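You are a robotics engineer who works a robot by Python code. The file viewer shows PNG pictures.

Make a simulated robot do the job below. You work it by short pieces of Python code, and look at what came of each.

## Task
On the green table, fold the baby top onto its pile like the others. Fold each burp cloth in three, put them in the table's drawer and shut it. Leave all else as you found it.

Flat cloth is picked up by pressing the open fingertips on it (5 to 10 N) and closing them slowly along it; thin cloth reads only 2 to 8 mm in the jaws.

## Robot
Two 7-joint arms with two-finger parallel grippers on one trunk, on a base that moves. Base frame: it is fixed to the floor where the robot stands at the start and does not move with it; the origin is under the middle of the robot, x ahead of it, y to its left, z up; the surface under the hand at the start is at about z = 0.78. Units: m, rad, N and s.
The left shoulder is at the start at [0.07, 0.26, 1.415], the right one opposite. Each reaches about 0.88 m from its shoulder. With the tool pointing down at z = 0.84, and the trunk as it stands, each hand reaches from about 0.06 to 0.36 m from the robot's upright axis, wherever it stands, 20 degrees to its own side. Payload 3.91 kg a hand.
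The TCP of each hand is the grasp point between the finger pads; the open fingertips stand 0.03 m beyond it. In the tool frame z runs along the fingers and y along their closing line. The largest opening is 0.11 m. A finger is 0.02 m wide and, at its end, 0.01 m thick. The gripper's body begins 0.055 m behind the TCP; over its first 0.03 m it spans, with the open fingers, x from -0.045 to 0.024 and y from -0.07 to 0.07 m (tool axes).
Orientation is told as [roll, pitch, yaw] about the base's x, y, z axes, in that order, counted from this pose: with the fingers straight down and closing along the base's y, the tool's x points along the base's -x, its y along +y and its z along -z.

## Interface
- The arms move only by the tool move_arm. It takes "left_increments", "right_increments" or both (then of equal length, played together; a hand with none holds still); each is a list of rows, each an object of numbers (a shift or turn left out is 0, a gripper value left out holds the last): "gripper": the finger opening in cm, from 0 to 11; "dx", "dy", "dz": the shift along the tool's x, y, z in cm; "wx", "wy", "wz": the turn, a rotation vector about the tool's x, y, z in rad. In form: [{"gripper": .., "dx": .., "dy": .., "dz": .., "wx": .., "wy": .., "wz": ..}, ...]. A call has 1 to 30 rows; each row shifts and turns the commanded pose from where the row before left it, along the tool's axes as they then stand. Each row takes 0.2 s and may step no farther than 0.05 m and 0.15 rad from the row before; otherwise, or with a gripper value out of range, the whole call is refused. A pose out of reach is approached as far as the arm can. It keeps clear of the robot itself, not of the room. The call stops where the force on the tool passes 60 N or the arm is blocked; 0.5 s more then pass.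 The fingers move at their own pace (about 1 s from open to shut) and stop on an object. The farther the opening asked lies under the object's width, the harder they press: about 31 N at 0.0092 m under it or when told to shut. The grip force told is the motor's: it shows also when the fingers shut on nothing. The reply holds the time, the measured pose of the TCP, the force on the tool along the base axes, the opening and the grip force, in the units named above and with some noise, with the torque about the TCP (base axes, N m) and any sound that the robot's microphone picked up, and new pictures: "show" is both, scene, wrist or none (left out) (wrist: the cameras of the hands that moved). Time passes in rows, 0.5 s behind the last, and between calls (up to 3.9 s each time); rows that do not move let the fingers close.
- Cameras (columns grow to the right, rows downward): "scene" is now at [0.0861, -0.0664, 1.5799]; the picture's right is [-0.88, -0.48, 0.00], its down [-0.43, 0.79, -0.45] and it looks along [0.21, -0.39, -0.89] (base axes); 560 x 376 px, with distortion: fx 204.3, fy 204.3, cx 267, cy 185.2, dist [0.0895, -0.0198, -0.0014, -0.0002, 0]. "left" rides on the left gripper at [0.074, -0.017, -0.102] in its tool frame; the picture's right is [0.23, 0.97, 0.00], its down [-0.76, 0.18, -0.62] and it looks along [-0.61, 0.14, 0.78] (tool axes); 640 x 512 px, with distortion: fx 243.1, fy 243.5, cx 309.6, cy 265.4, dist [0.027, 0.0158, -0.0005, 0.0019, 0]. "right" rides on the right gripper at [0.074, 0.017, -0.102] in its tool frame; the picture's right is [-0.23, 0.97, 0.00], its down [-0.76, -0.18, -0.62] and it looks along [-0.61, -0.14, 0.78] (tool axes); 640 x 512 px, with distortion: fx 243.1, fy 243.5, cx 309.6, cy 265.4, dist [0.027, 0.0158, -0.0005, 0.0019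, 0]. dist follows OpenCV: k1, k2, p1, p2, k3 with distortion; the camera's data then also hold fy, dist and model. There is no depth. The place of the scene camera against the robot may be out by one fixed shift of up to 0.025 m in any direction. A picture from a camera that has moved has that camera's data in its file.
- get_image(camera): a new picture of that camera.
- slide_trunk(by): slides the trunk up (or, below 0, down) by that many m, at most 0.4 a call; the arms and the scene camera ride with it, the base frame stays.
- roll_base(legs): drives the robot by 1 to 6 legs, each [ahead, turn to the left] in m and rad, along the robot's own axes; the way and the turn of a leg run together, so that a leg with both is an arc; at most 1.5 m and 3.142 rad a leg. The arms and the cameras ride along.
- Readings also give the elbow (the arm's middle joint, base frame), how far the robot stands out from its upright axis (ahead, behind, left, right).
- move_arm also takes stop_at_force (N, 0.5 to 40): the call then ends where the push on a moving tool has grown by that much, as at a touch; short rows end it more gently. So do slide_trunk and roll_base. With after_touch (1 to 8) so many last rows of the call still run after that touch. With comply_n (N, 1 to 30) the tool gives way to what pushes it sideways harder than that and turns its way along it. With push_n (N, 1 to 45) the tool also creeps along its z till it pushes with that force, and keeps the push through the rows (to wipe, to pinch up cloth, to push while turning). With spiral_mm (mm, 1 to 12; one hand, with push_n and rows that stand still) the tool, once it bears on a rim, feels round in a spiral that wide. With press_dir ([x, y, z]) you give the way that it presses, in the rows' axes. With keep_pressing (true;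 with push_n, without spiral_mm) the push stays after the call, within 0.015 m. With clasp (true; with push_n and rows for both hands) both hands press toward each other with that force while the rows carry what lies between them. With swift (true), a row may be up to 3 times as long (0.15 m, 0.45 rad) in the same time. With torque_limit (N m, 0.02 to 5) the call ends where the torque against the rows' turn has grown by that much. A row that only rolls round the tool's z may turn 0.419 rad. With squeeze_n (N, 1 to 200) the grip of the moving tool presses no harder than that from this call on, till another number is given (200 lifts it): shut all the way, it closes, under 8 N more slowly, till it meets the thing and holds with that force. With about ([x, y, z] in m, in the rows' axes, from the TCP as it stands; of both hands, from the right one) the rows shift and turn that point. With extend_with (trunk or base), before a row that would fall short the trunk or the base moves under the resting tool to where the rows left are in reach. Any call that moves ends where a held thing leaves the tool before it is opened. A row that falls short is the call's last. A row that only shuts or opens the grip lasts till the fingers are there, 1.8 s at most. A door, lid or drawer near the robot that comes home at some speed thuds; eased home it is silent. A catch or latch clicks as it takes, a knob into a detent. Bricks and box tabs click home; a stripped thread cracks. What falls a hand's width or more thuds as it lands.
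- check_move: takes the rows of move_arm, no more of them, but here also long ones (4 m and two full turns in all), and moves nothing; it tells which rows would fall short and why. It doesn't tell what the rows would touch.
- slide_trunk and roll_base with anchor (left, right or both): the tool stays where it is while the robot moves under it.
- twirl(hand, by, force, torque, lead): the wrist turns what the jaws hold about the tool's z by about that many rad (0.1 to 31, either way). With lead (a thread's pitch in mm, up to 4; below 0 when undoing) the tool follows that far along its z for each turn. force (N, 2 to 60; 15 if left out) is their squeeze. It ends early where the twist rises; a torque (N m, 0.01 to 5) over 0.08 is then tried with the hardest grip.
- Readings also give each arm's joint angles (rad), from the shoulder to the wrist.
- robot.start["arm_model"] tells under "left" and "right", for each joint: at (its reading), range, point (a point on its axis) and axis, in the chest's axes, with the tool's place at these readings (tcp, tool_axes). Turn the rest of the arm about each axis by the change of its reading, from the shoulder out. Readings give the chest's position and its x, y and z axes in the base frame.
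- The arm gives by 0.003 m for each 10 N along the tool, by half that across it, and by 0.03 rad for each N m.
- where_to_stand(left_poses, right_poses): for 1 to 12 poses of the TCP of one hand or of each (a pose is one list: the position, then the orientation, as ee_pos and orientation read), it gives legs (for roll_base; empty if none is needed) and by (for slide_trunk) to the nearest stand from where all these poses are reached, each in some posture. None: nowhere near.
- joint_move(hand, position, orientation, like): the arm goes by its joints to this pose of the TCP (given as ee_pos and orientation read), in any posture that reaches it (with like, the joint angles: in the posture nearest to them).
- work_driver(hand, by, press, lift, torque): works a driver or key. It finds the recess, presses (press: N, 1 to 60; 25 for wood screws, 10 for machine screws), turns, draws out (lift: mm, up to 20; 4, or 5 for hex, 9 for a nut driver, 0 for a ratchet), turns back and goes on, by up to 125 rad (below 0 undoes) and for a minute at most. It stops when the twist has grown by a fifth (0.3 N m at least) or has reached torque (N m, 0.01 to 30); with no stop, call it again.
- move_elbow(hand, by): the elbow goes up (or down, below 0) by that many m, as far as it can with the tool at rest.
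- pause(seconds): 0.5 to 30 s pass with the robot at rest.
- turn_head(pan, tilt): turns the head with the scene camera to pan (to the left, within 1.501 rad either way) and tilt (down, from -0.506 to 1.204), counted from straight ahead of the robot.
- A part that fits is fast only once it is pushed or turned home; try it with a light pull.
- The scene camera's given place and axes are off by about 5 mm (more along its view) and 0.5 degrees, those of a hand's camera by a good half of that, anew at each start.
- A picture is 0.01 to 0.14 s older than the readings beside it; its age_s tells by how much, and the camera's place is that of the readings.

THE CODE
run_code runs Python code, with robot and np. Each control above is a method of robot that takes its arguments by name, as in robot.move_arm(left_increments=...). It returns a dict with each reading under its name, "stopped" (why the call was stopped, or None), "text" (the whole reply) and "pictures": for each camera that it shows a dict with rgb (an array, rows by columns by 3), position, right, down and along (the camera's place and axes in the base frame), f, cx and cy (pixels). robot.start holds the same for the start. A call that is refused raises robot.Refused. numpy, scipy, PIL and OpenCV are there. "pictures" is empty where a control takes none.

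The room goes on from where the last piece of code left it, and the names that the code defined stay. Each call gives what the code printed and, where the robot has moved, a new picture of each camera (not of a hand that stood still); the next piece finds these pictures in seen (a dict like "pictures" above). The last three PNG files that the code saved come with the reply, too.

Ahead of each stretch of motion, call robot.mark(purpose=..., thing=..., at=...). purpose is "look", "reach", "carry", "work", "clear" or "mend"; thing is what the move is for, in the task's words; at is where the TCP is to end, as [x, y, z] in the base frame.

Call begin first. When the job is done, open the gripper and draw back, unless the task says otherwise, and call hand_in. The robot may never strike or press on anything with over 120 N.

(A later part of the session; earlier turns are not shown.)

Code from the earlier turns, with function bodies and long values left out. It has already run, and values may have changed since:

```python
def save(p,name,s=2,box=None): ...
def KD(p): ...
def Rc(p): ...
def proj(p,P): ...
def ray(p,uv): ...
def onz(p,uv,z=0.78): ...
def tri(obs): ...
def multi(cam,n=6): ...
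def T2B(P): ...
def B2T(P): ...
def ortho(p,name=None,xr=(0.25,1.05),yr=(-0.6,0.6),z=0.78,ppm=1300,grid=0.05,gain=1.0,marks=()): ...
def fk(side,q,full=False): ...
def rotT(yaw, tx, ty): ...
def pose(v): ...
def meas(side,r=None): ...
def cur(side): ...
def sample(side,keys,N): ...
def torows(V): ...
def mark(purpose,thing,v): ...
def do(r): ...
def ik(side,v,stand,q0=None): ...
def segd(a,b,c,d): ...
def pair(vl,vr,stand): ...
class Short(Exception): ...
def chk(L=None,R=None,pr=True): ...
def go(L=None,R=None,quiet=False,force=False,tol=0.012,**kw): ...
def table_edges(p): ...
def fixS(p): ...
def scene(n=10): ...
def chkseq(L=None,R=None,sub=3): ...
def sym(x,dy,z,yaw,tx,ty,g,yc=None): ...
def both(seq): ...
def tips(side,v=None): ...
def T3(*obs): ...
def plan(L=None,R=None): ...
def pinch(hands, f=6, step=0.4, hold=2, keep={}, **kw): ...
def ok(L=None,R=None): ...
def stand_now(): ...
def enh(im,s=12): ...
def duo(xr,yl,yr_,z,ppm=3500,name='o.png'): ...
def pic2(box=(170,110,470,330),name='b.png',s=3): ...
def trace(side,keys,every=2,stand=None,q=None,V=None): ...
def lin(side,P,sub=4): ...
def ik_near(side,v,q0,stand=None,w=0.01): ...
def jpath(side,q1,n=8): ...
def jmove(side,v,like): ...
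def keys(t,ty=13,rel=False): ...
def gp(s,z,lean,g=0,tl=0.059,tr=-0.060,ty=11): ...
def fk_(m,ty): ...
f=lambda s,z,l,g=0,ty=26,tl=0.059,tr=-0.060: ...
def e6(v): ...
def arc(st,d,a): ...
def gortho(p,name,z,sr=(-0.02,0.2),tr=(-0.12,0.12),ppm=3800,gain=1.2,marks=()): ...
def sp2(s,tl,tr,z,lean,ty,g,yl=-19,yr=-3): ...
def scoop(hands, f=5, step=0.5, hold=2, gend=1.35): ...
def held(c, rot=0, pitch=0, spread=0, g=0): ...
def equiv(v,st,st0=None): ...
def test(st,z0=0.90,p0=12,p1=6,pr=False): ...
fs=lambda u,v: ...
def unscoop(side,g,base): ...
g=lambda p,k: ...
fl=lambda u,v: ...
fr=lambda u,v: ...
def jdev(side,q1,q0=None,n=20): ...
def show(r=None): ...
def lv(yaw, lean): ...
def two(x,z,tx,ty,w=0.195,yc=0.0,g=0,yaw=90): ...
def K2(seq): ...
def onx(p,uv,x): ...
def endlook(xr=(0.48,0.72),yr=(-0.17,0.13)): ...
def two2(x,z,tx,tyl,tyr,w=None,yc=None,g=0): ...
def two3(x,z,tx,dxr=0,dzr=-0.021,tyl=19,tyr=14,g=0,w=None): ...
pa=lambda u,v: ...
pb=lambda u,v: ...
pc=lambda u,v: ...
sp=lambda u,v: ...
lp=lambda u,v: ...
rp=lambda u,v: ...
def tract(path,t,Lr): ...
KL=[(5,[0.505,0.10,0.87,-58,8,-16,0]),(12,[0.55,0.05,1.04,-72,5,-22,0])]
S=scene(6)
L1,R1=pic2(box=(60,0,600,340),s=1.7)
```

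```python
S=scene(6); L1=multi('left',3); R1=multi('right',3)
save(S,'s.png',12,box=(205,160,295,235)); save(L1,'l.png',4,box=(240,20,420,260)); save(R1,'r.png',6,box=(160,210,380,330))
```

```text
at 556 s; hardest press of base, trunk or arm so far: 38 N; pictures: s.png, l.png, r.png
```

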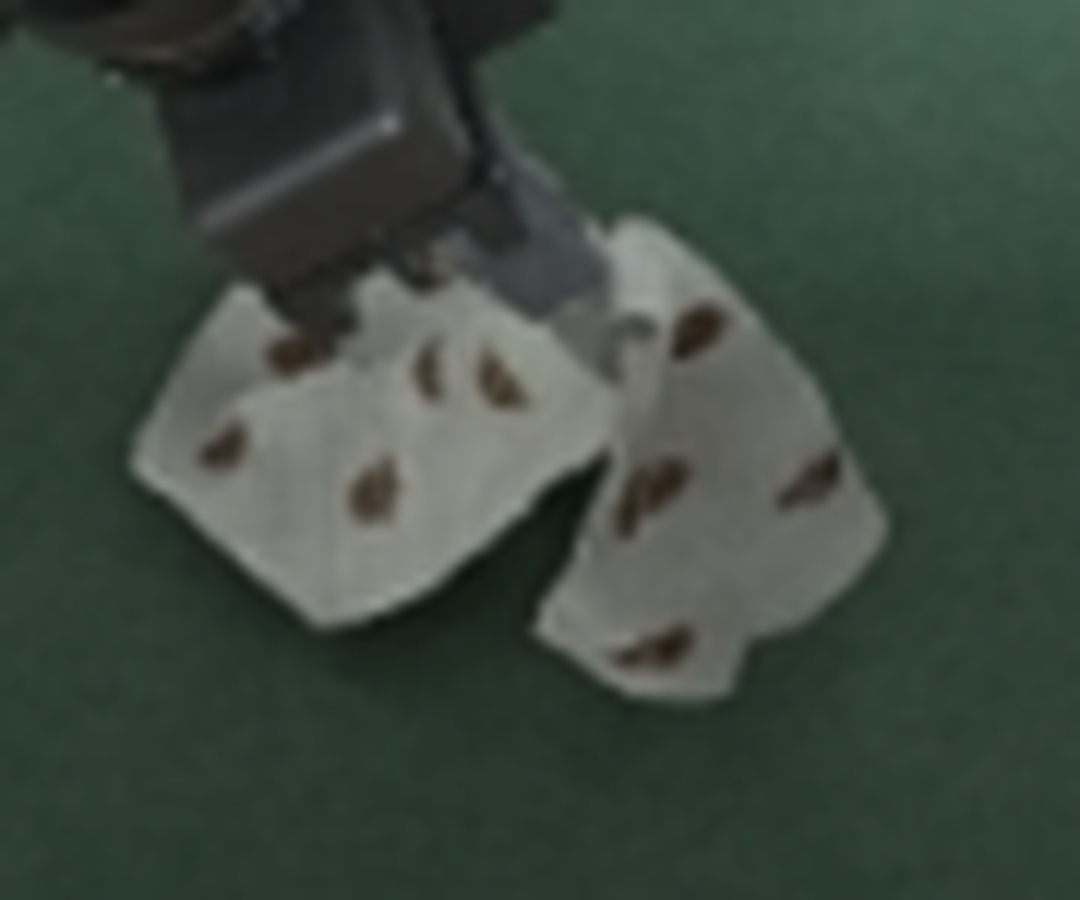

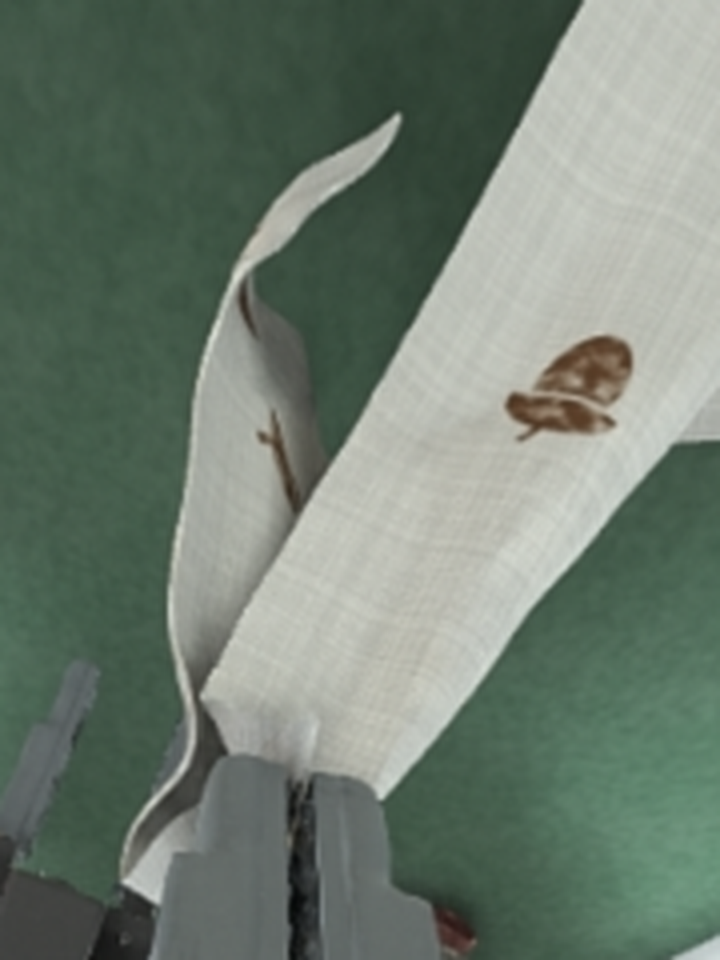

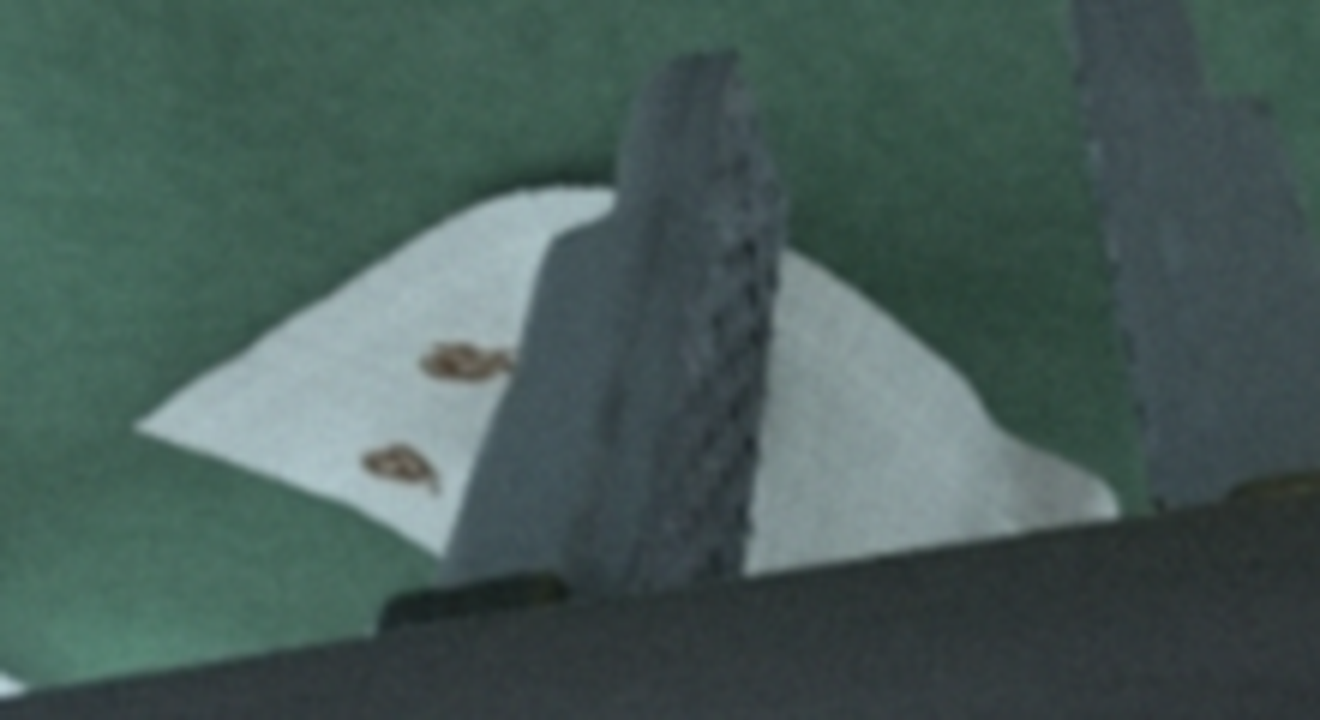

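```python
sp=lambda u,v:(205+u/12-0.46,160+v/12-0.46); lp=lambda u,v:(240+u/4-0.37,20+v/4-0.37); rp=lambda u,v:(160+u/6-0.42,210+v/6-0.42)
print('C2?',T3((S,sp(535,630)),(L1,lp(400,113))))
print('C2? alt',T3((S,sp(735,690)),(L1,lp(400,113))))
print('kink',T3((S,sp(750,640)),(R1,rp(995,420))), T3((S,sp(735,690)),(R1,rp(1115,505))))
print('rightmost',T3((S,sp(890,525)),(R1,rp(790,250))))
print('acorn',T3((S,sp(655,652)),(L1,lp(247,300))),T3((S,sp(650,495)),(L1,lp(285,460))))
print('C3',B2T(onz(R1,np.array([rp(135,428)]),0.782)),B2T(onz(S,np.array([sp(130,465),sp(320,630)]),0.782)))
```

```text
C2? (array([0.539, 0.075, 0.865]), [[0.2, -0.2], [-0.2, -1.7]])
C2? alt (array([0.566, 0.027, 0.74 ]), [[-1.8, 2.1], [1.3, 11.9]])
kink (array([0.551, 0.014, 0.827]), [[0.1, 0.5], [-1.4, 0.8]]) (array([0.528, 0.018, 0.842]), [[0.1, 0.4], [-1.1, 0.6]])
rightmost (array([ 0.589, -0.03 ,  0.818]), [[0.3, 1.5], [-4.8, 2.7]])
acorn (array([0.524, 0.039, 0.887]), [[0.5, -0.8], [-1.3, -4.1]]) (array([0.542, 0.04 , 0.938]), [[0.0, -0.0], [0.0, -0.1]])
C3 [[0.77427161 0.09326531 0.782     ]] [[0.63839662 0.21966977 0.782     ]
 [0.57794988 0.15149479 0.782     ]]
at 556 s; hardest press of base, trunk or arm so far: 38 N; pictures: none, as the robot has not moved
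```

```python
KL=[(8,[0.51,0.03,1.015,-35,-2,-24,0])]
trace('left',KL,every=4); print(ok(L=KL))
go(KL)
S=scene(4); L1=multi('left',2); R1=multi('right',2)
save(S,'s.png',12,box=(205,170,305,255)); save(L1,'l.png',3,box=(160,0,520,260)); save(R1,'r.png',5,box=(160,190,420,330))
```

```text
0 [0.55, 0.05, 1.04] [-72.0, 5.0, -22.0] [1.54, 0.43, -1.57, 2.12, -1.2, -0.15, 1.97] elb [0.54, 0.39, 1.31] err 0.000
4 [0.53, 0.04, 1.03] [-53.0, 1.0, -23.0] [1.5, 0.42, -1.56, 2.13, -1.19, -0.14, 2.31] elb [0.54, 0.39, 1.3] err 0.000
8 [0.51, 0.03, 1.01] [-35.0, -2.0, -24.0] [1.45, 0.41, -1.55, 2.14, -1.18, -0.13, 2.64] elb [0.54, 0.38, 1.28] err 0.000
True
t 557.5 stopped: None | stand [0.109, 0.001, -0.172, 1.324]
  left tip [0.51, 0.03, 1.015] ang [-35.0, -2.0, -24.0] w 0.0023 gf 31.0 F [0.6, 0.0, -0.9] q [1.44, 0.42, -1.55, 2.15, -1.19, -0.13, 2.65] elb [0.54, 0.38, 1.28]
  right tip [0.56, -0.121, 0.86] ang [100.0, 2.0, 20.0] w 0.0323 gf 0.0 F [0.3, 0.7, 0.0] q [1.33, 0.55, -1.93, 1.86, -0.8, -0.24, 1.0] elb [0.51, -0.43, 1.23]
at 558 s; hardest press of base, trunk or arm so far: 38 N; pictures: scene, left, s.png, l.png, r.png
```

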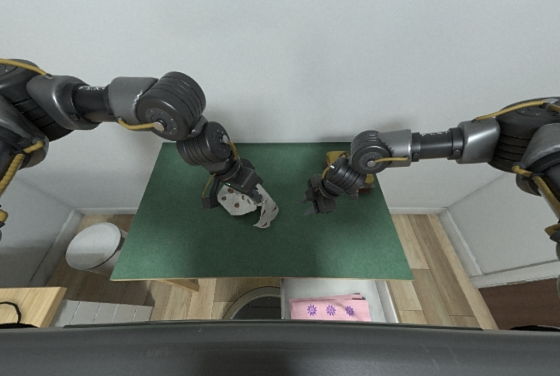

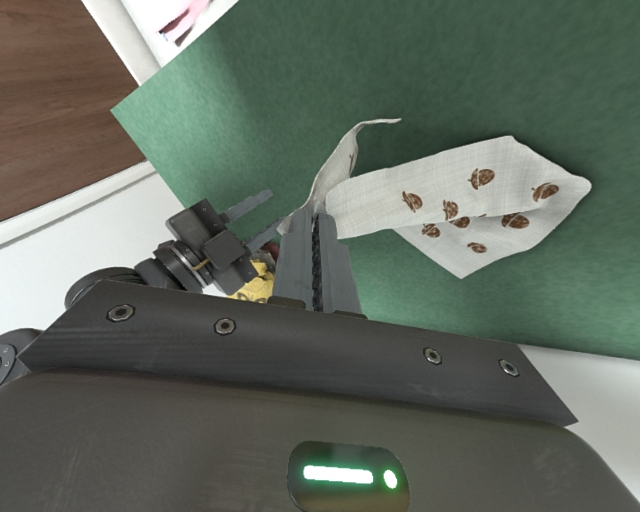

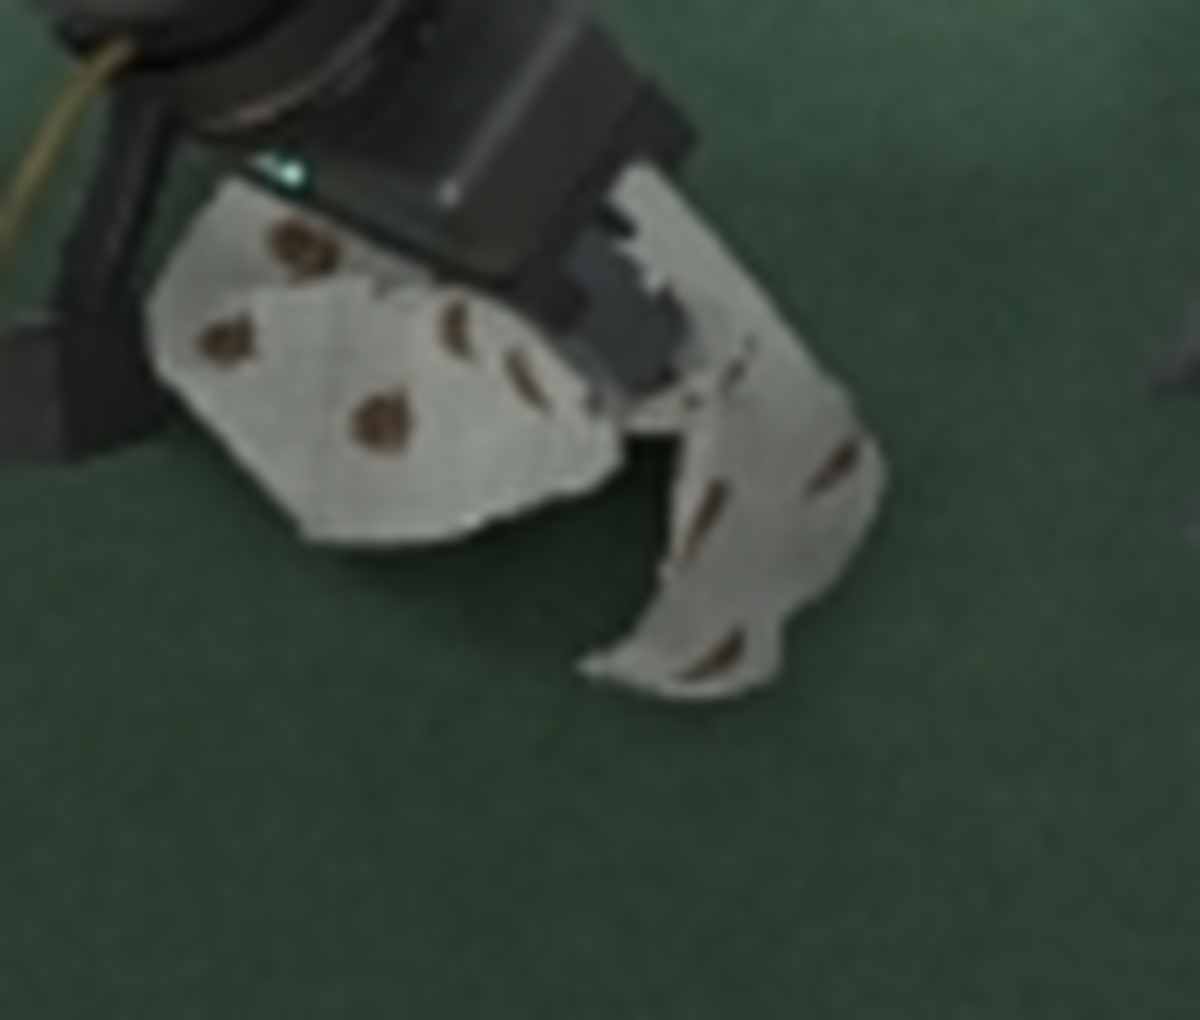

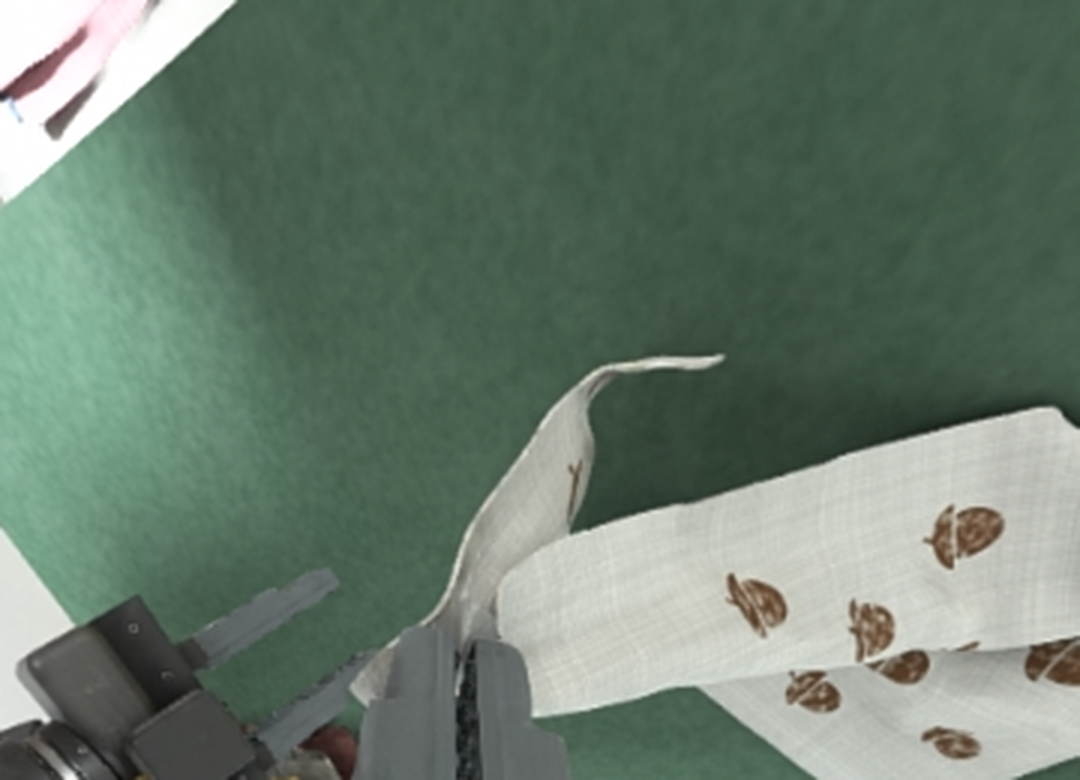

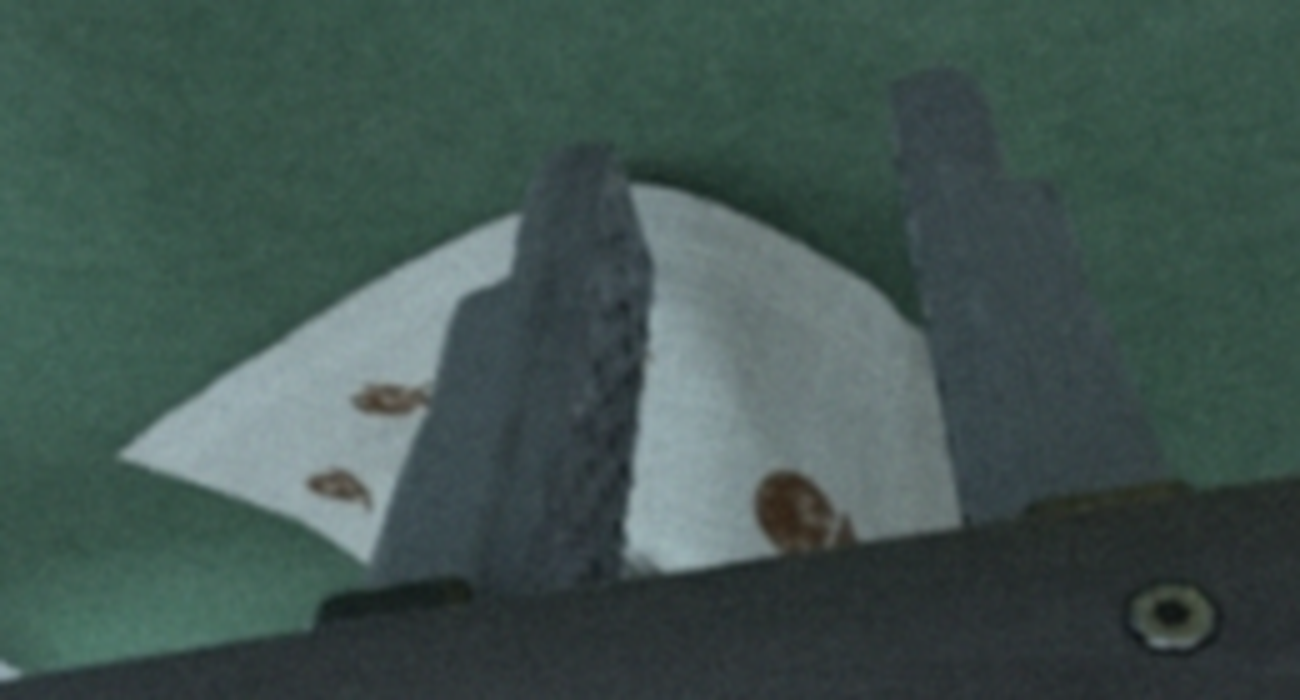

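```python
KL=[(3,[0.522,0.04,0.982,-35,0,-22,0]),(8,[0.575,0.095,0.93,-37,6,-18,0]),(13,[0.64,0.165,0.868,-40,12,-14,0])]
KR=[(4,cur('right')),(13,[0.50,-0.02,0.86,60,10,16,2.8])]
trace('right',KR,every=4)
mark('work','spread the white burp cloth',KL[-1][1])
go(KL,KR)
S=scene(4); R1=multi('right',4)
save(S,'s.png',12,box=(205,160,305,250)); save(R1,'r.png',4,box=(150,80,470,320))
ortho(R1,'o.png',xr=(0.44,0.66),yr=(-0.06,0.18),z=0.783,ppm=4000,grid=0.02,marks=tips('right'))
```

```text
0 [0.56, -0.12, 0.86] [100.0, 2.0, 20.0] [1.33, 0.55, -1.93, 1.85, -0.8, -0.23, 0.99] elb [0.5, -0.43, 1.23] err 0.000
4 [0.56, -0.12, 0.86] [100.0, 2.0, 20.0] [1.33, 0.55, -1.93, 1.85, -0.8, -0.23, 0.99] elb [0.5, -0.43, 1.23] err 0.000
8 [0.54, -0.08, 0.86] [83.0, 5.0, 18.0] [1.29, 0.44, -1.9, 1.93, -0.87, -0.42, 1.43] elb [0.52, -0.4, 1.22] err 0.000
12 [0.5, -0.02, 0.86] [61.0, 10.0, 16.0] [1.25, 0.25, -1.88, 1.99, -1.02, -0.63, 2.06] elb [0.53, -0.33, 1.2] err 0.000
t 561.2 stopped: None | stand [0.109, 0.001, -0.172, 1.323]
  left tip [0.64, 0.166, 0.868] ang [-40.0, 12.0, -14.0] w 0.0023 gf 30.8 F [0.0, -0.2, -0.6] q [1.26, 0.6, -1.72, 1.74, -0.95, -0.38, 1.89] elb [0.5, 0.45, 1.22]
  right tip [0.499, -0.019, 0.86] ang [60.0, 10.0, 16.0] w 0.0293 gf 0.0 F [0.4, 0.8, -0.1] q [1.25, 0.23, -1.88, 2.0, -1.04, -0.65, 2.12] elb [0.53, -0.32, 1.19]
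at 561 s; hardest press of base, trunk or arm so far: 38 N; pictures: scene, right, left, s.png, r.png, o.png
```

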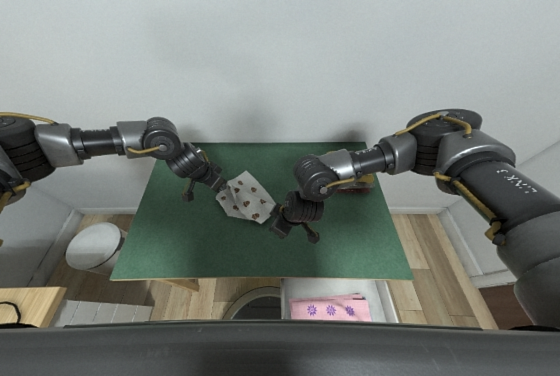

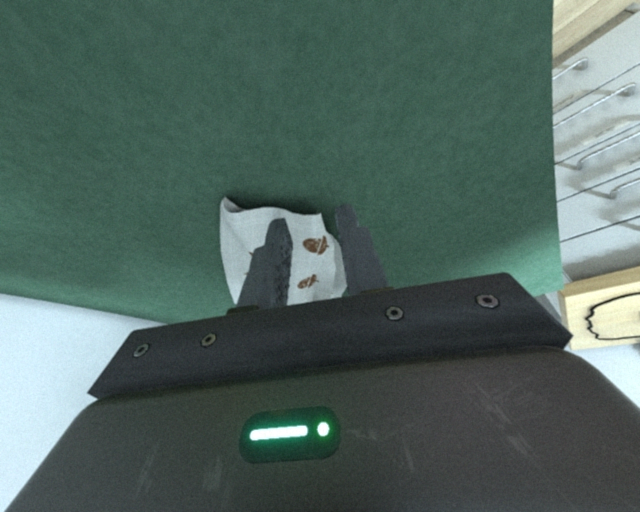

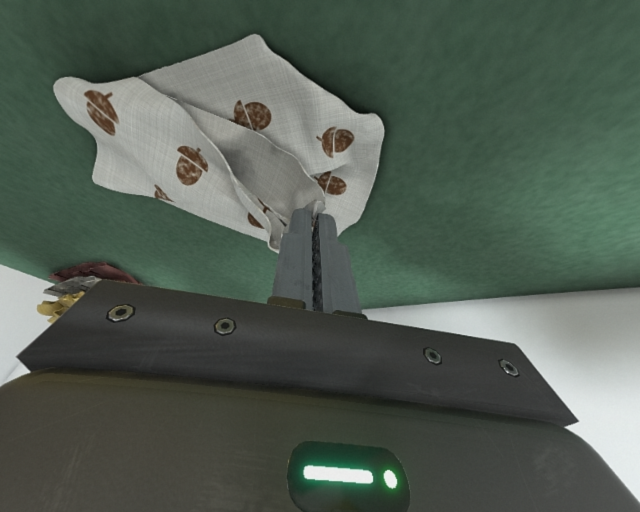

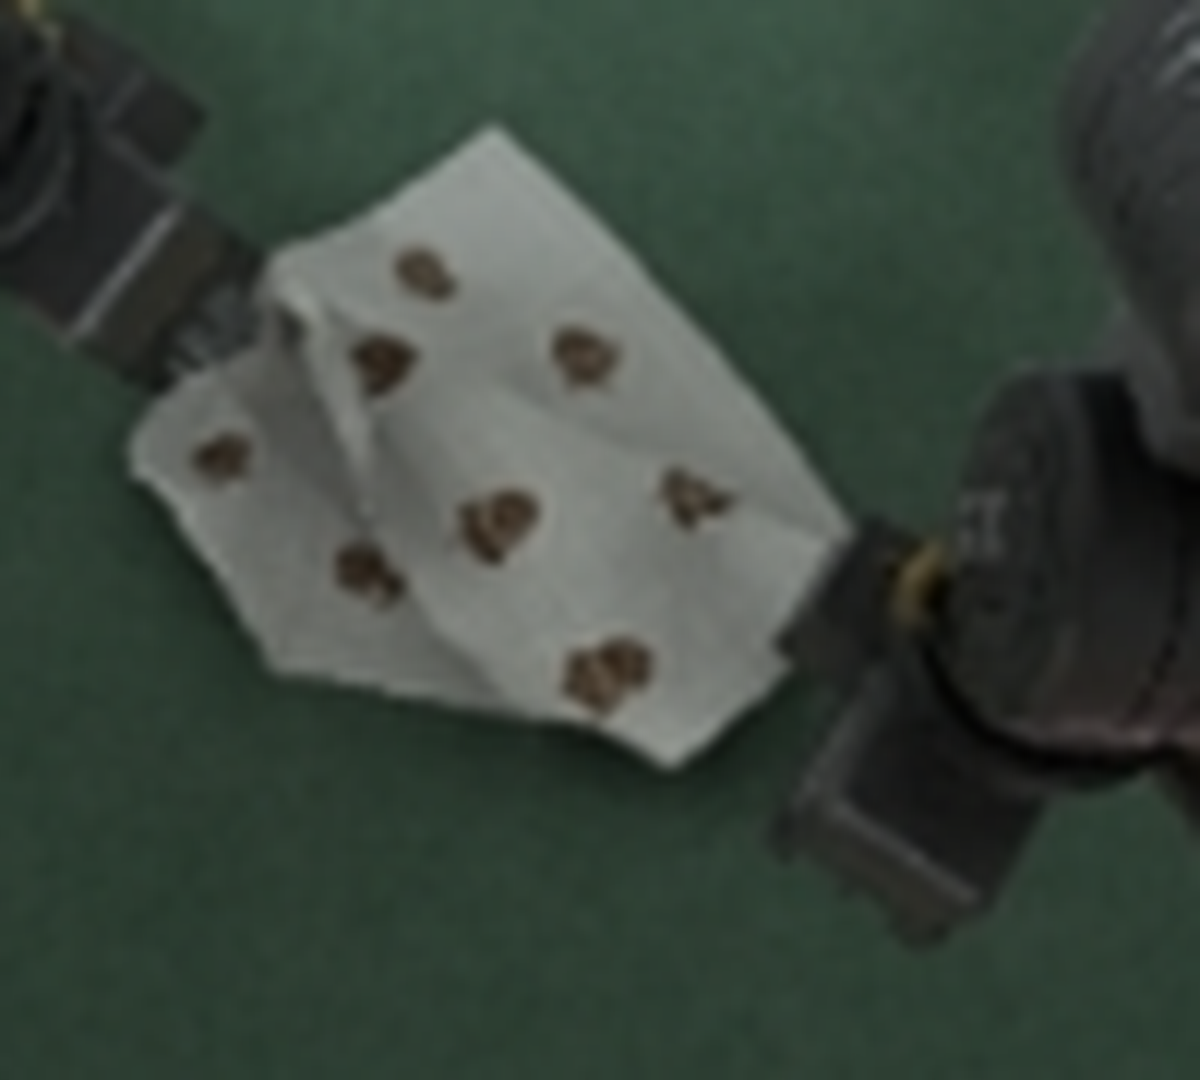

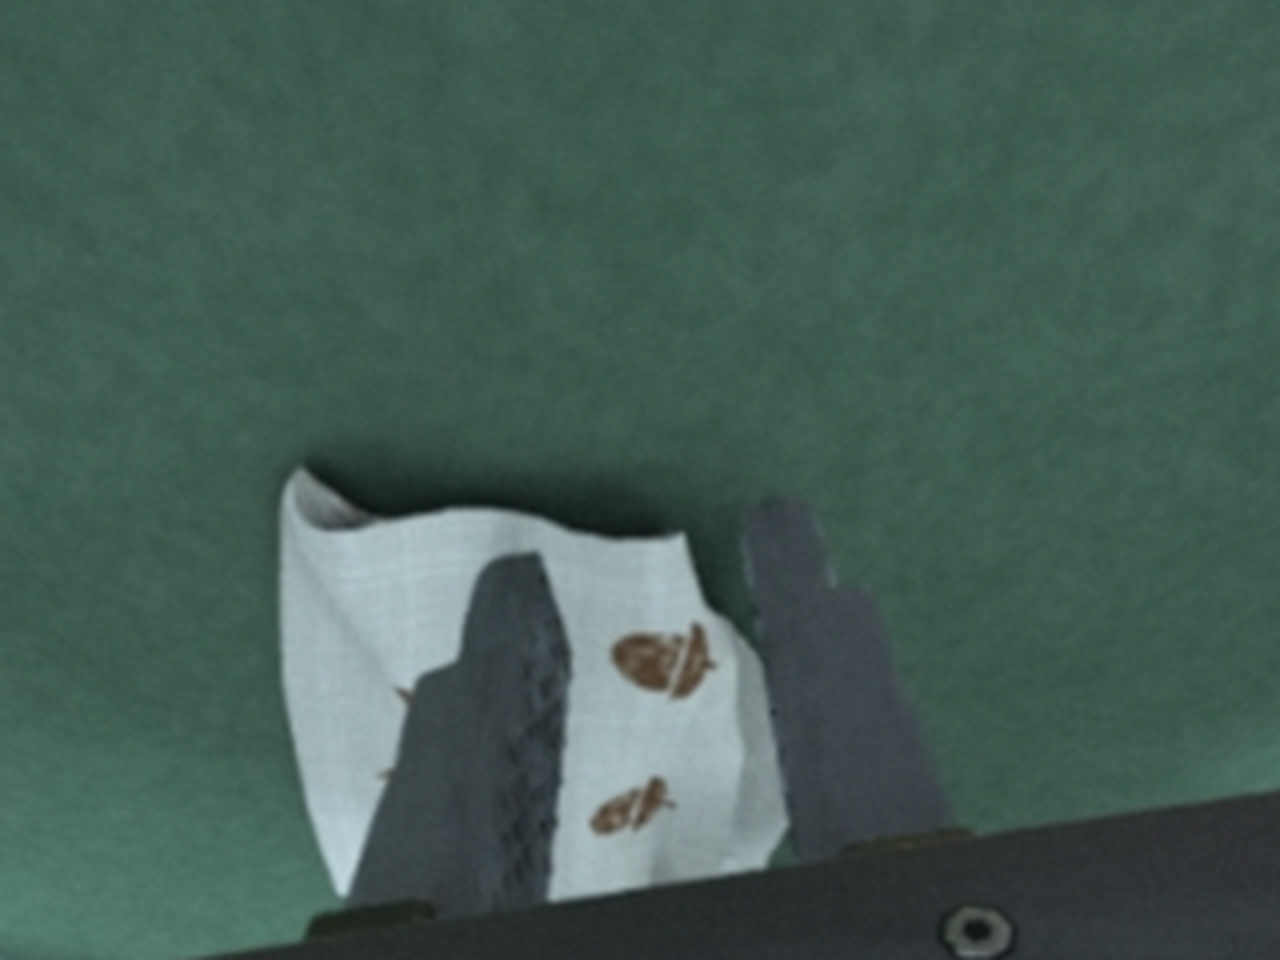

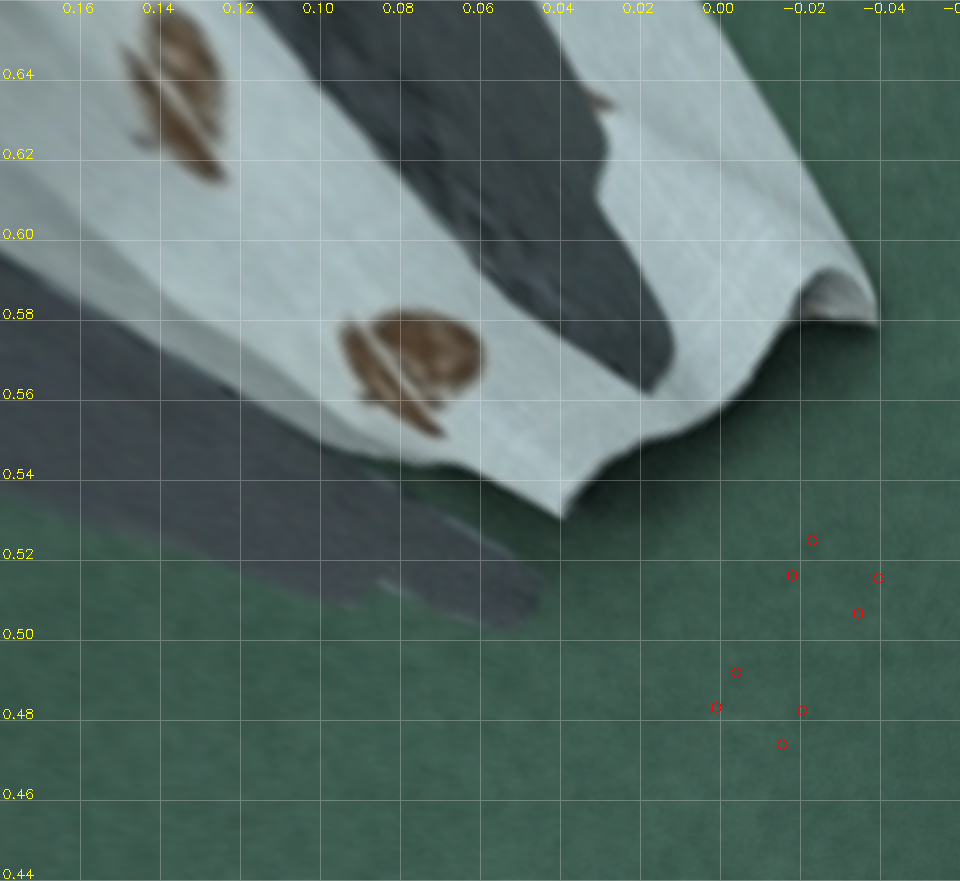

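```python
L1=multi('left',6); R1=multi('right',8); save(L1,'l.png',6,box=(30,40,230,220)); save(R1,'r.png',10,box=(280,190,370,300))
sp=lambda u,v:(205+u/12-0.46,160+v/12-0.46); rp=lambda u,v:(150+u/4-0.37,80+v/4-0.37)
print('pt',T3((S,sp(670,772)),(R1,rp(685,533))))
print('acorn',T3((S,sp(608,677)),(R1,rp(665,662)),(L1,(101,112))))
print('acorn2',T3((S,sp(498,527)),(R1,rp(632,806)),(L1,(191,166))))
for P in ([0.53,0.04,0.783],[0.52,0.03,0.80]): print(proj(L1,T2B(P)))
```

```text
pt (array([0.529, 0.039, 0.785]), [[0.1, -0.2], [0.7, -0.5]])
acorn (array([0.547, 0.053, 0.811]), [[1.2, 0.1], [3.0, 2.0], [5.4, 0.9]])
acorn2 (array([0.593, 0.088, 0.821]), [[1.1, 0.0], [1.5, 2.1], [3.2, -2.0]])
[90.73296239 75.27424739]
[46.1783227  74.02955719]
at 561 s; hardest press of base, trunk or arm so far: 38 N; pictures: l.png, r.png
```

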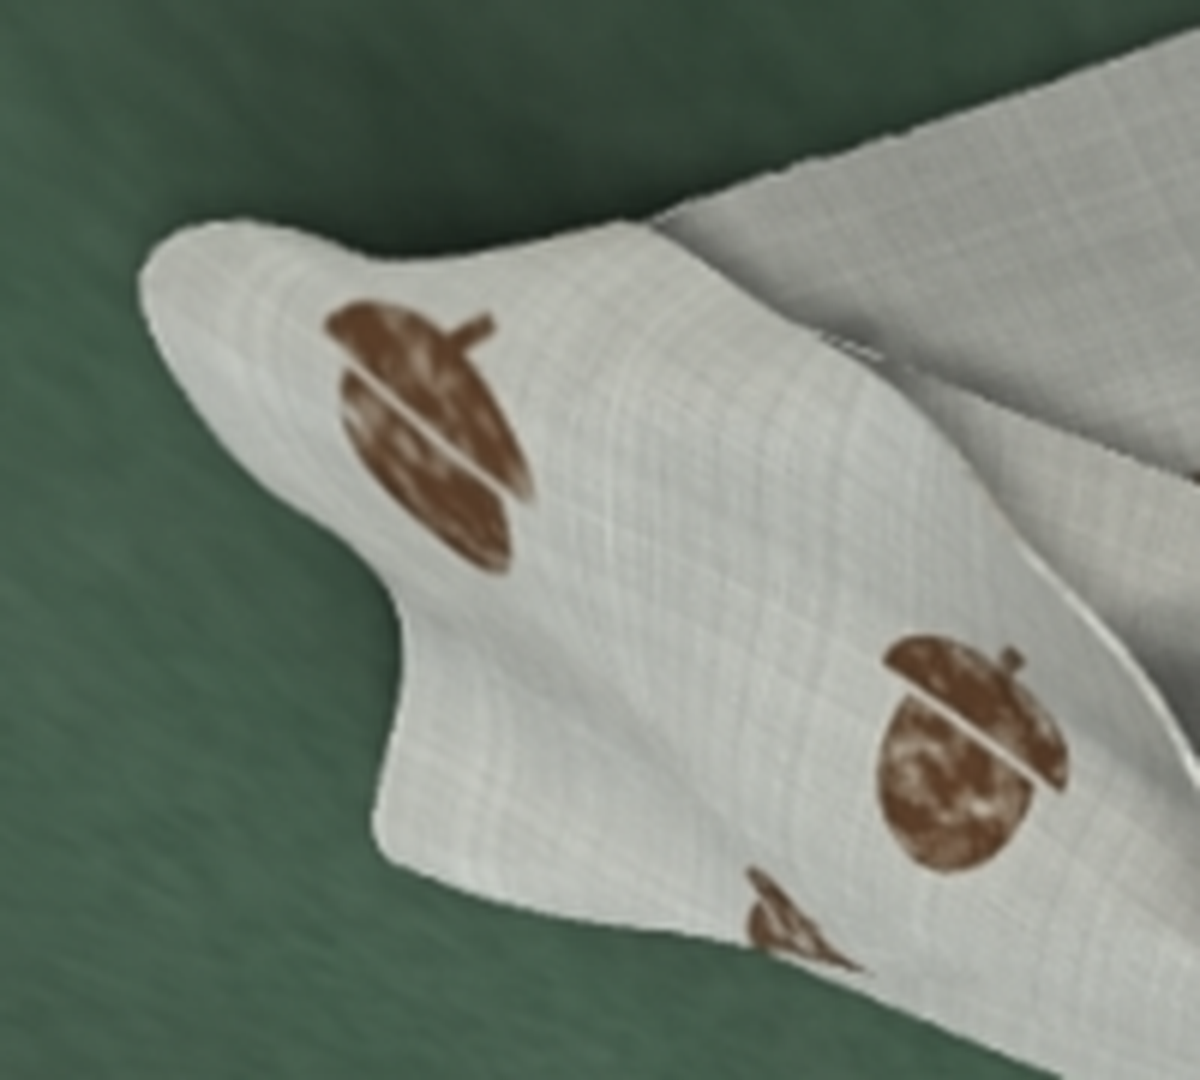

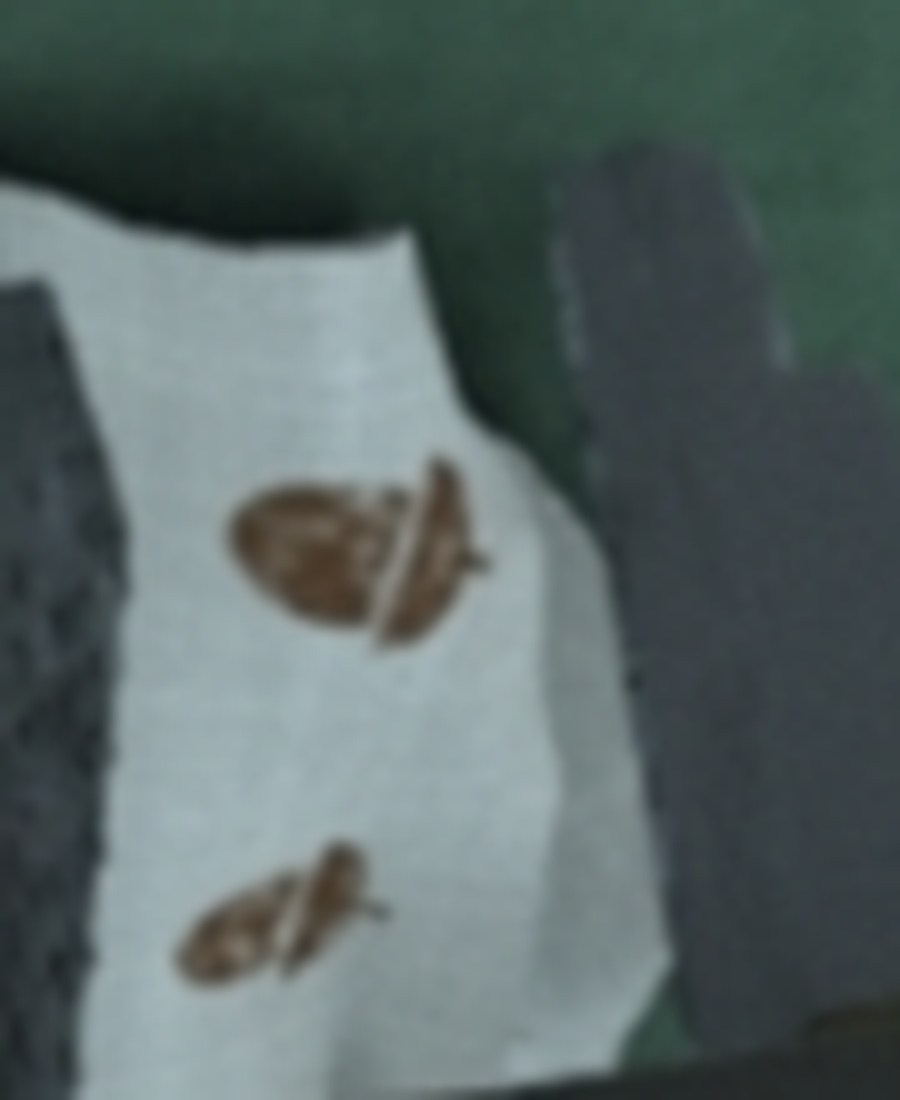

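```python
for z in (0.79,0.80): print(z,B2T(onz(S,np.array([sp(670,772),sp(590,722),sp(500,692)]),z)).round(3).tolist(),B2T(onz(L1,np.array([(53.5,86),(70,76.5),(93,83),(135,76.5)]),z)).round(3).tolist())
RA=R1
mark('mend','white burp cloth, tucked corner',[0.538,0.055,0.786,62,*lv(62,15)])
go(R=[(5,[0.525,0.035,0.84,62,*lv(62,15),2.6])])
R1=multi('right',6); save(R1,'r.png',6,box=(230,110,410,290))
ortho(R1,'o.png',xr=(0.48,0.62),yr=(-0.02,0.14),z=0.797,ppm=6000,grid=0.01,marks=tips('right'))
```

```text
0.79 [[0.526, 0.039, 0.79], [0.542, 0.064, 0.79], [0.552, 0.092, 0.79]] [[0.523, 0.014, 0.79], [0.525, 0.032, 0.79], [0.533, 0.043, 0.79], [0.543, 0.075, 0.79]]
0.8 [[0.521, 0.038, 0.8], [0.538, 0.063, 0.8], [0.548, 0.091, 0.8]] [[0.525, 0.026, 0.8], [0.527, 0.043, 0.8], [0.534, 0.053, 0.8], [0.543, 0.084, 0.8]]
t 562.7 stopped: None | stand [0.109, 0.001, -0.172, 1.323]
  left tip [0.64, 0.165, 0.868] ang [-40.0, 12.0, -14.0] w 0.0023 gf 31.8 F [-0.1, -0.2, -0.5] q [1.26, 0.6, -1.72, 1.74, -0.95, -0.38, 1.89] elb [0.5, 0.45, 1.22]
  right tip [0.526, 0.035, 0.84] ang [62.0, 7.0, 13.0] w 0.0263 gf 0.2 F [0.3, 0.5, -0.1] q [1.23, 0.07, -1.86, 1.72, -1.06, -0.52, 2.02] elb [0.54, -0.26, 1.19]
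at 563 s; hardest press of base, trunk or arm so far: 38 N; pictures: scene, right, r.png, o.png
```

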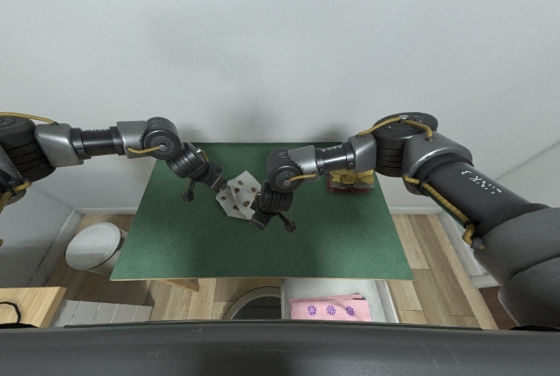

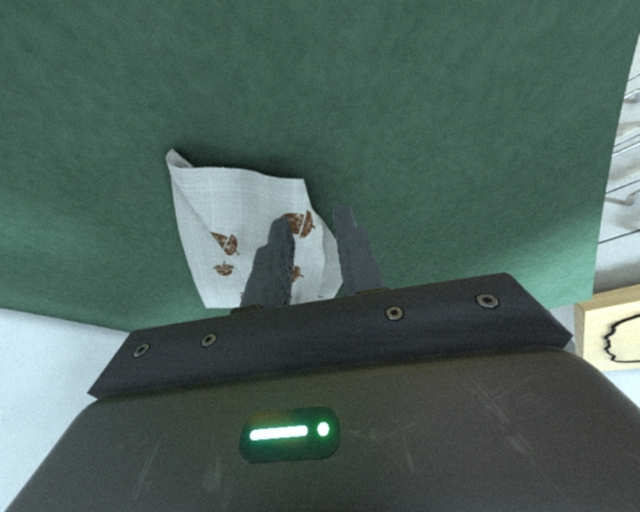

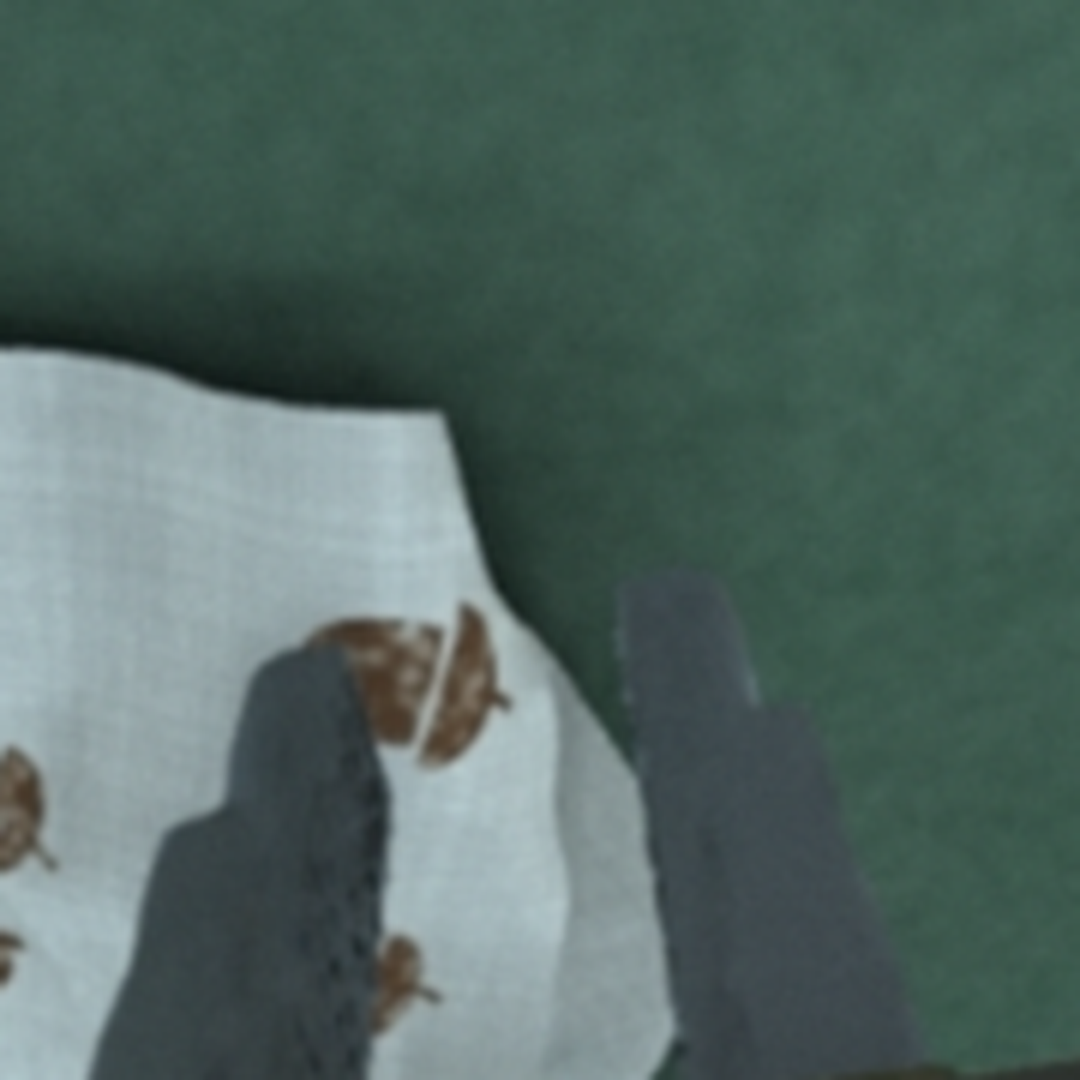

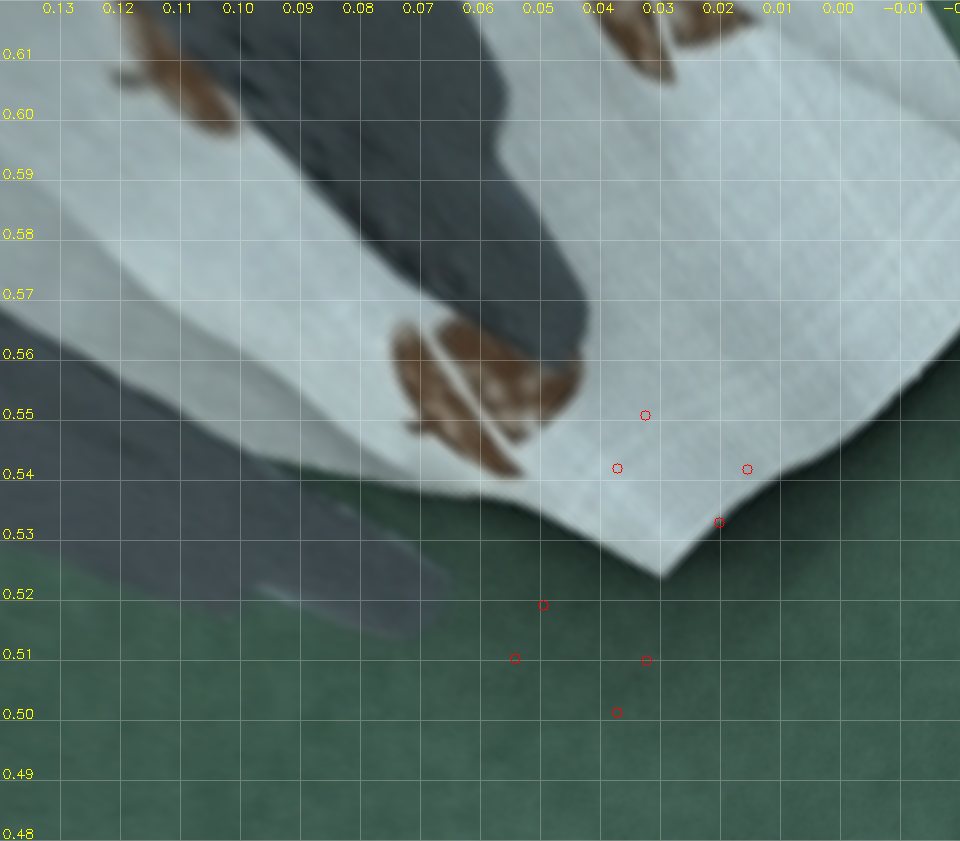

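```python
a=[70,*lv(70,15)]
go(R=[(3,[0.538,0.051,0.818,*a,2.7]),(7,[0.540,0.052,0.7855,*a,2.7])],quiet=True)
R0=multi('right',3)
pinch(['right'],f=6,step=0.5,hold=1,keep={'right':(1,-0.3)})
R1=multi('right',3); save(np.hstack([R0['rgb'][150:290,230:400],R1['rgb'][150:290,230:400]]),'r.png',5)
```

```text
t 565.9 stopped: None | stand [0.109, 0.001, -0.172, 1.322]
  left tip [0.639, 0.165, 0.868] ang [-40.0, 12.0, -14.0] w 0.0023 gf 30.9 F [-0.2, -0.5, -0.8] q [1.26, 0.6, -1.72, 1.74, -0.95, -0.38, 1.89] elb [0.5, 0.45, 1.22]
  right tip [0.549, 0.05, 0.784] ang [70.0, 5.0, 14.0] w 0.0034 gf 3.9 F [-1.3, 1.2, 6.2] q [1.16, 0.02, -1.92, 1.45, -0.89, -0.39, 1.66] elb [0.53, -0.24, 1.16]
at 566 s; hardest press of base, trunk or arm so far: 38 N; pictures: scene, right, r.png
```

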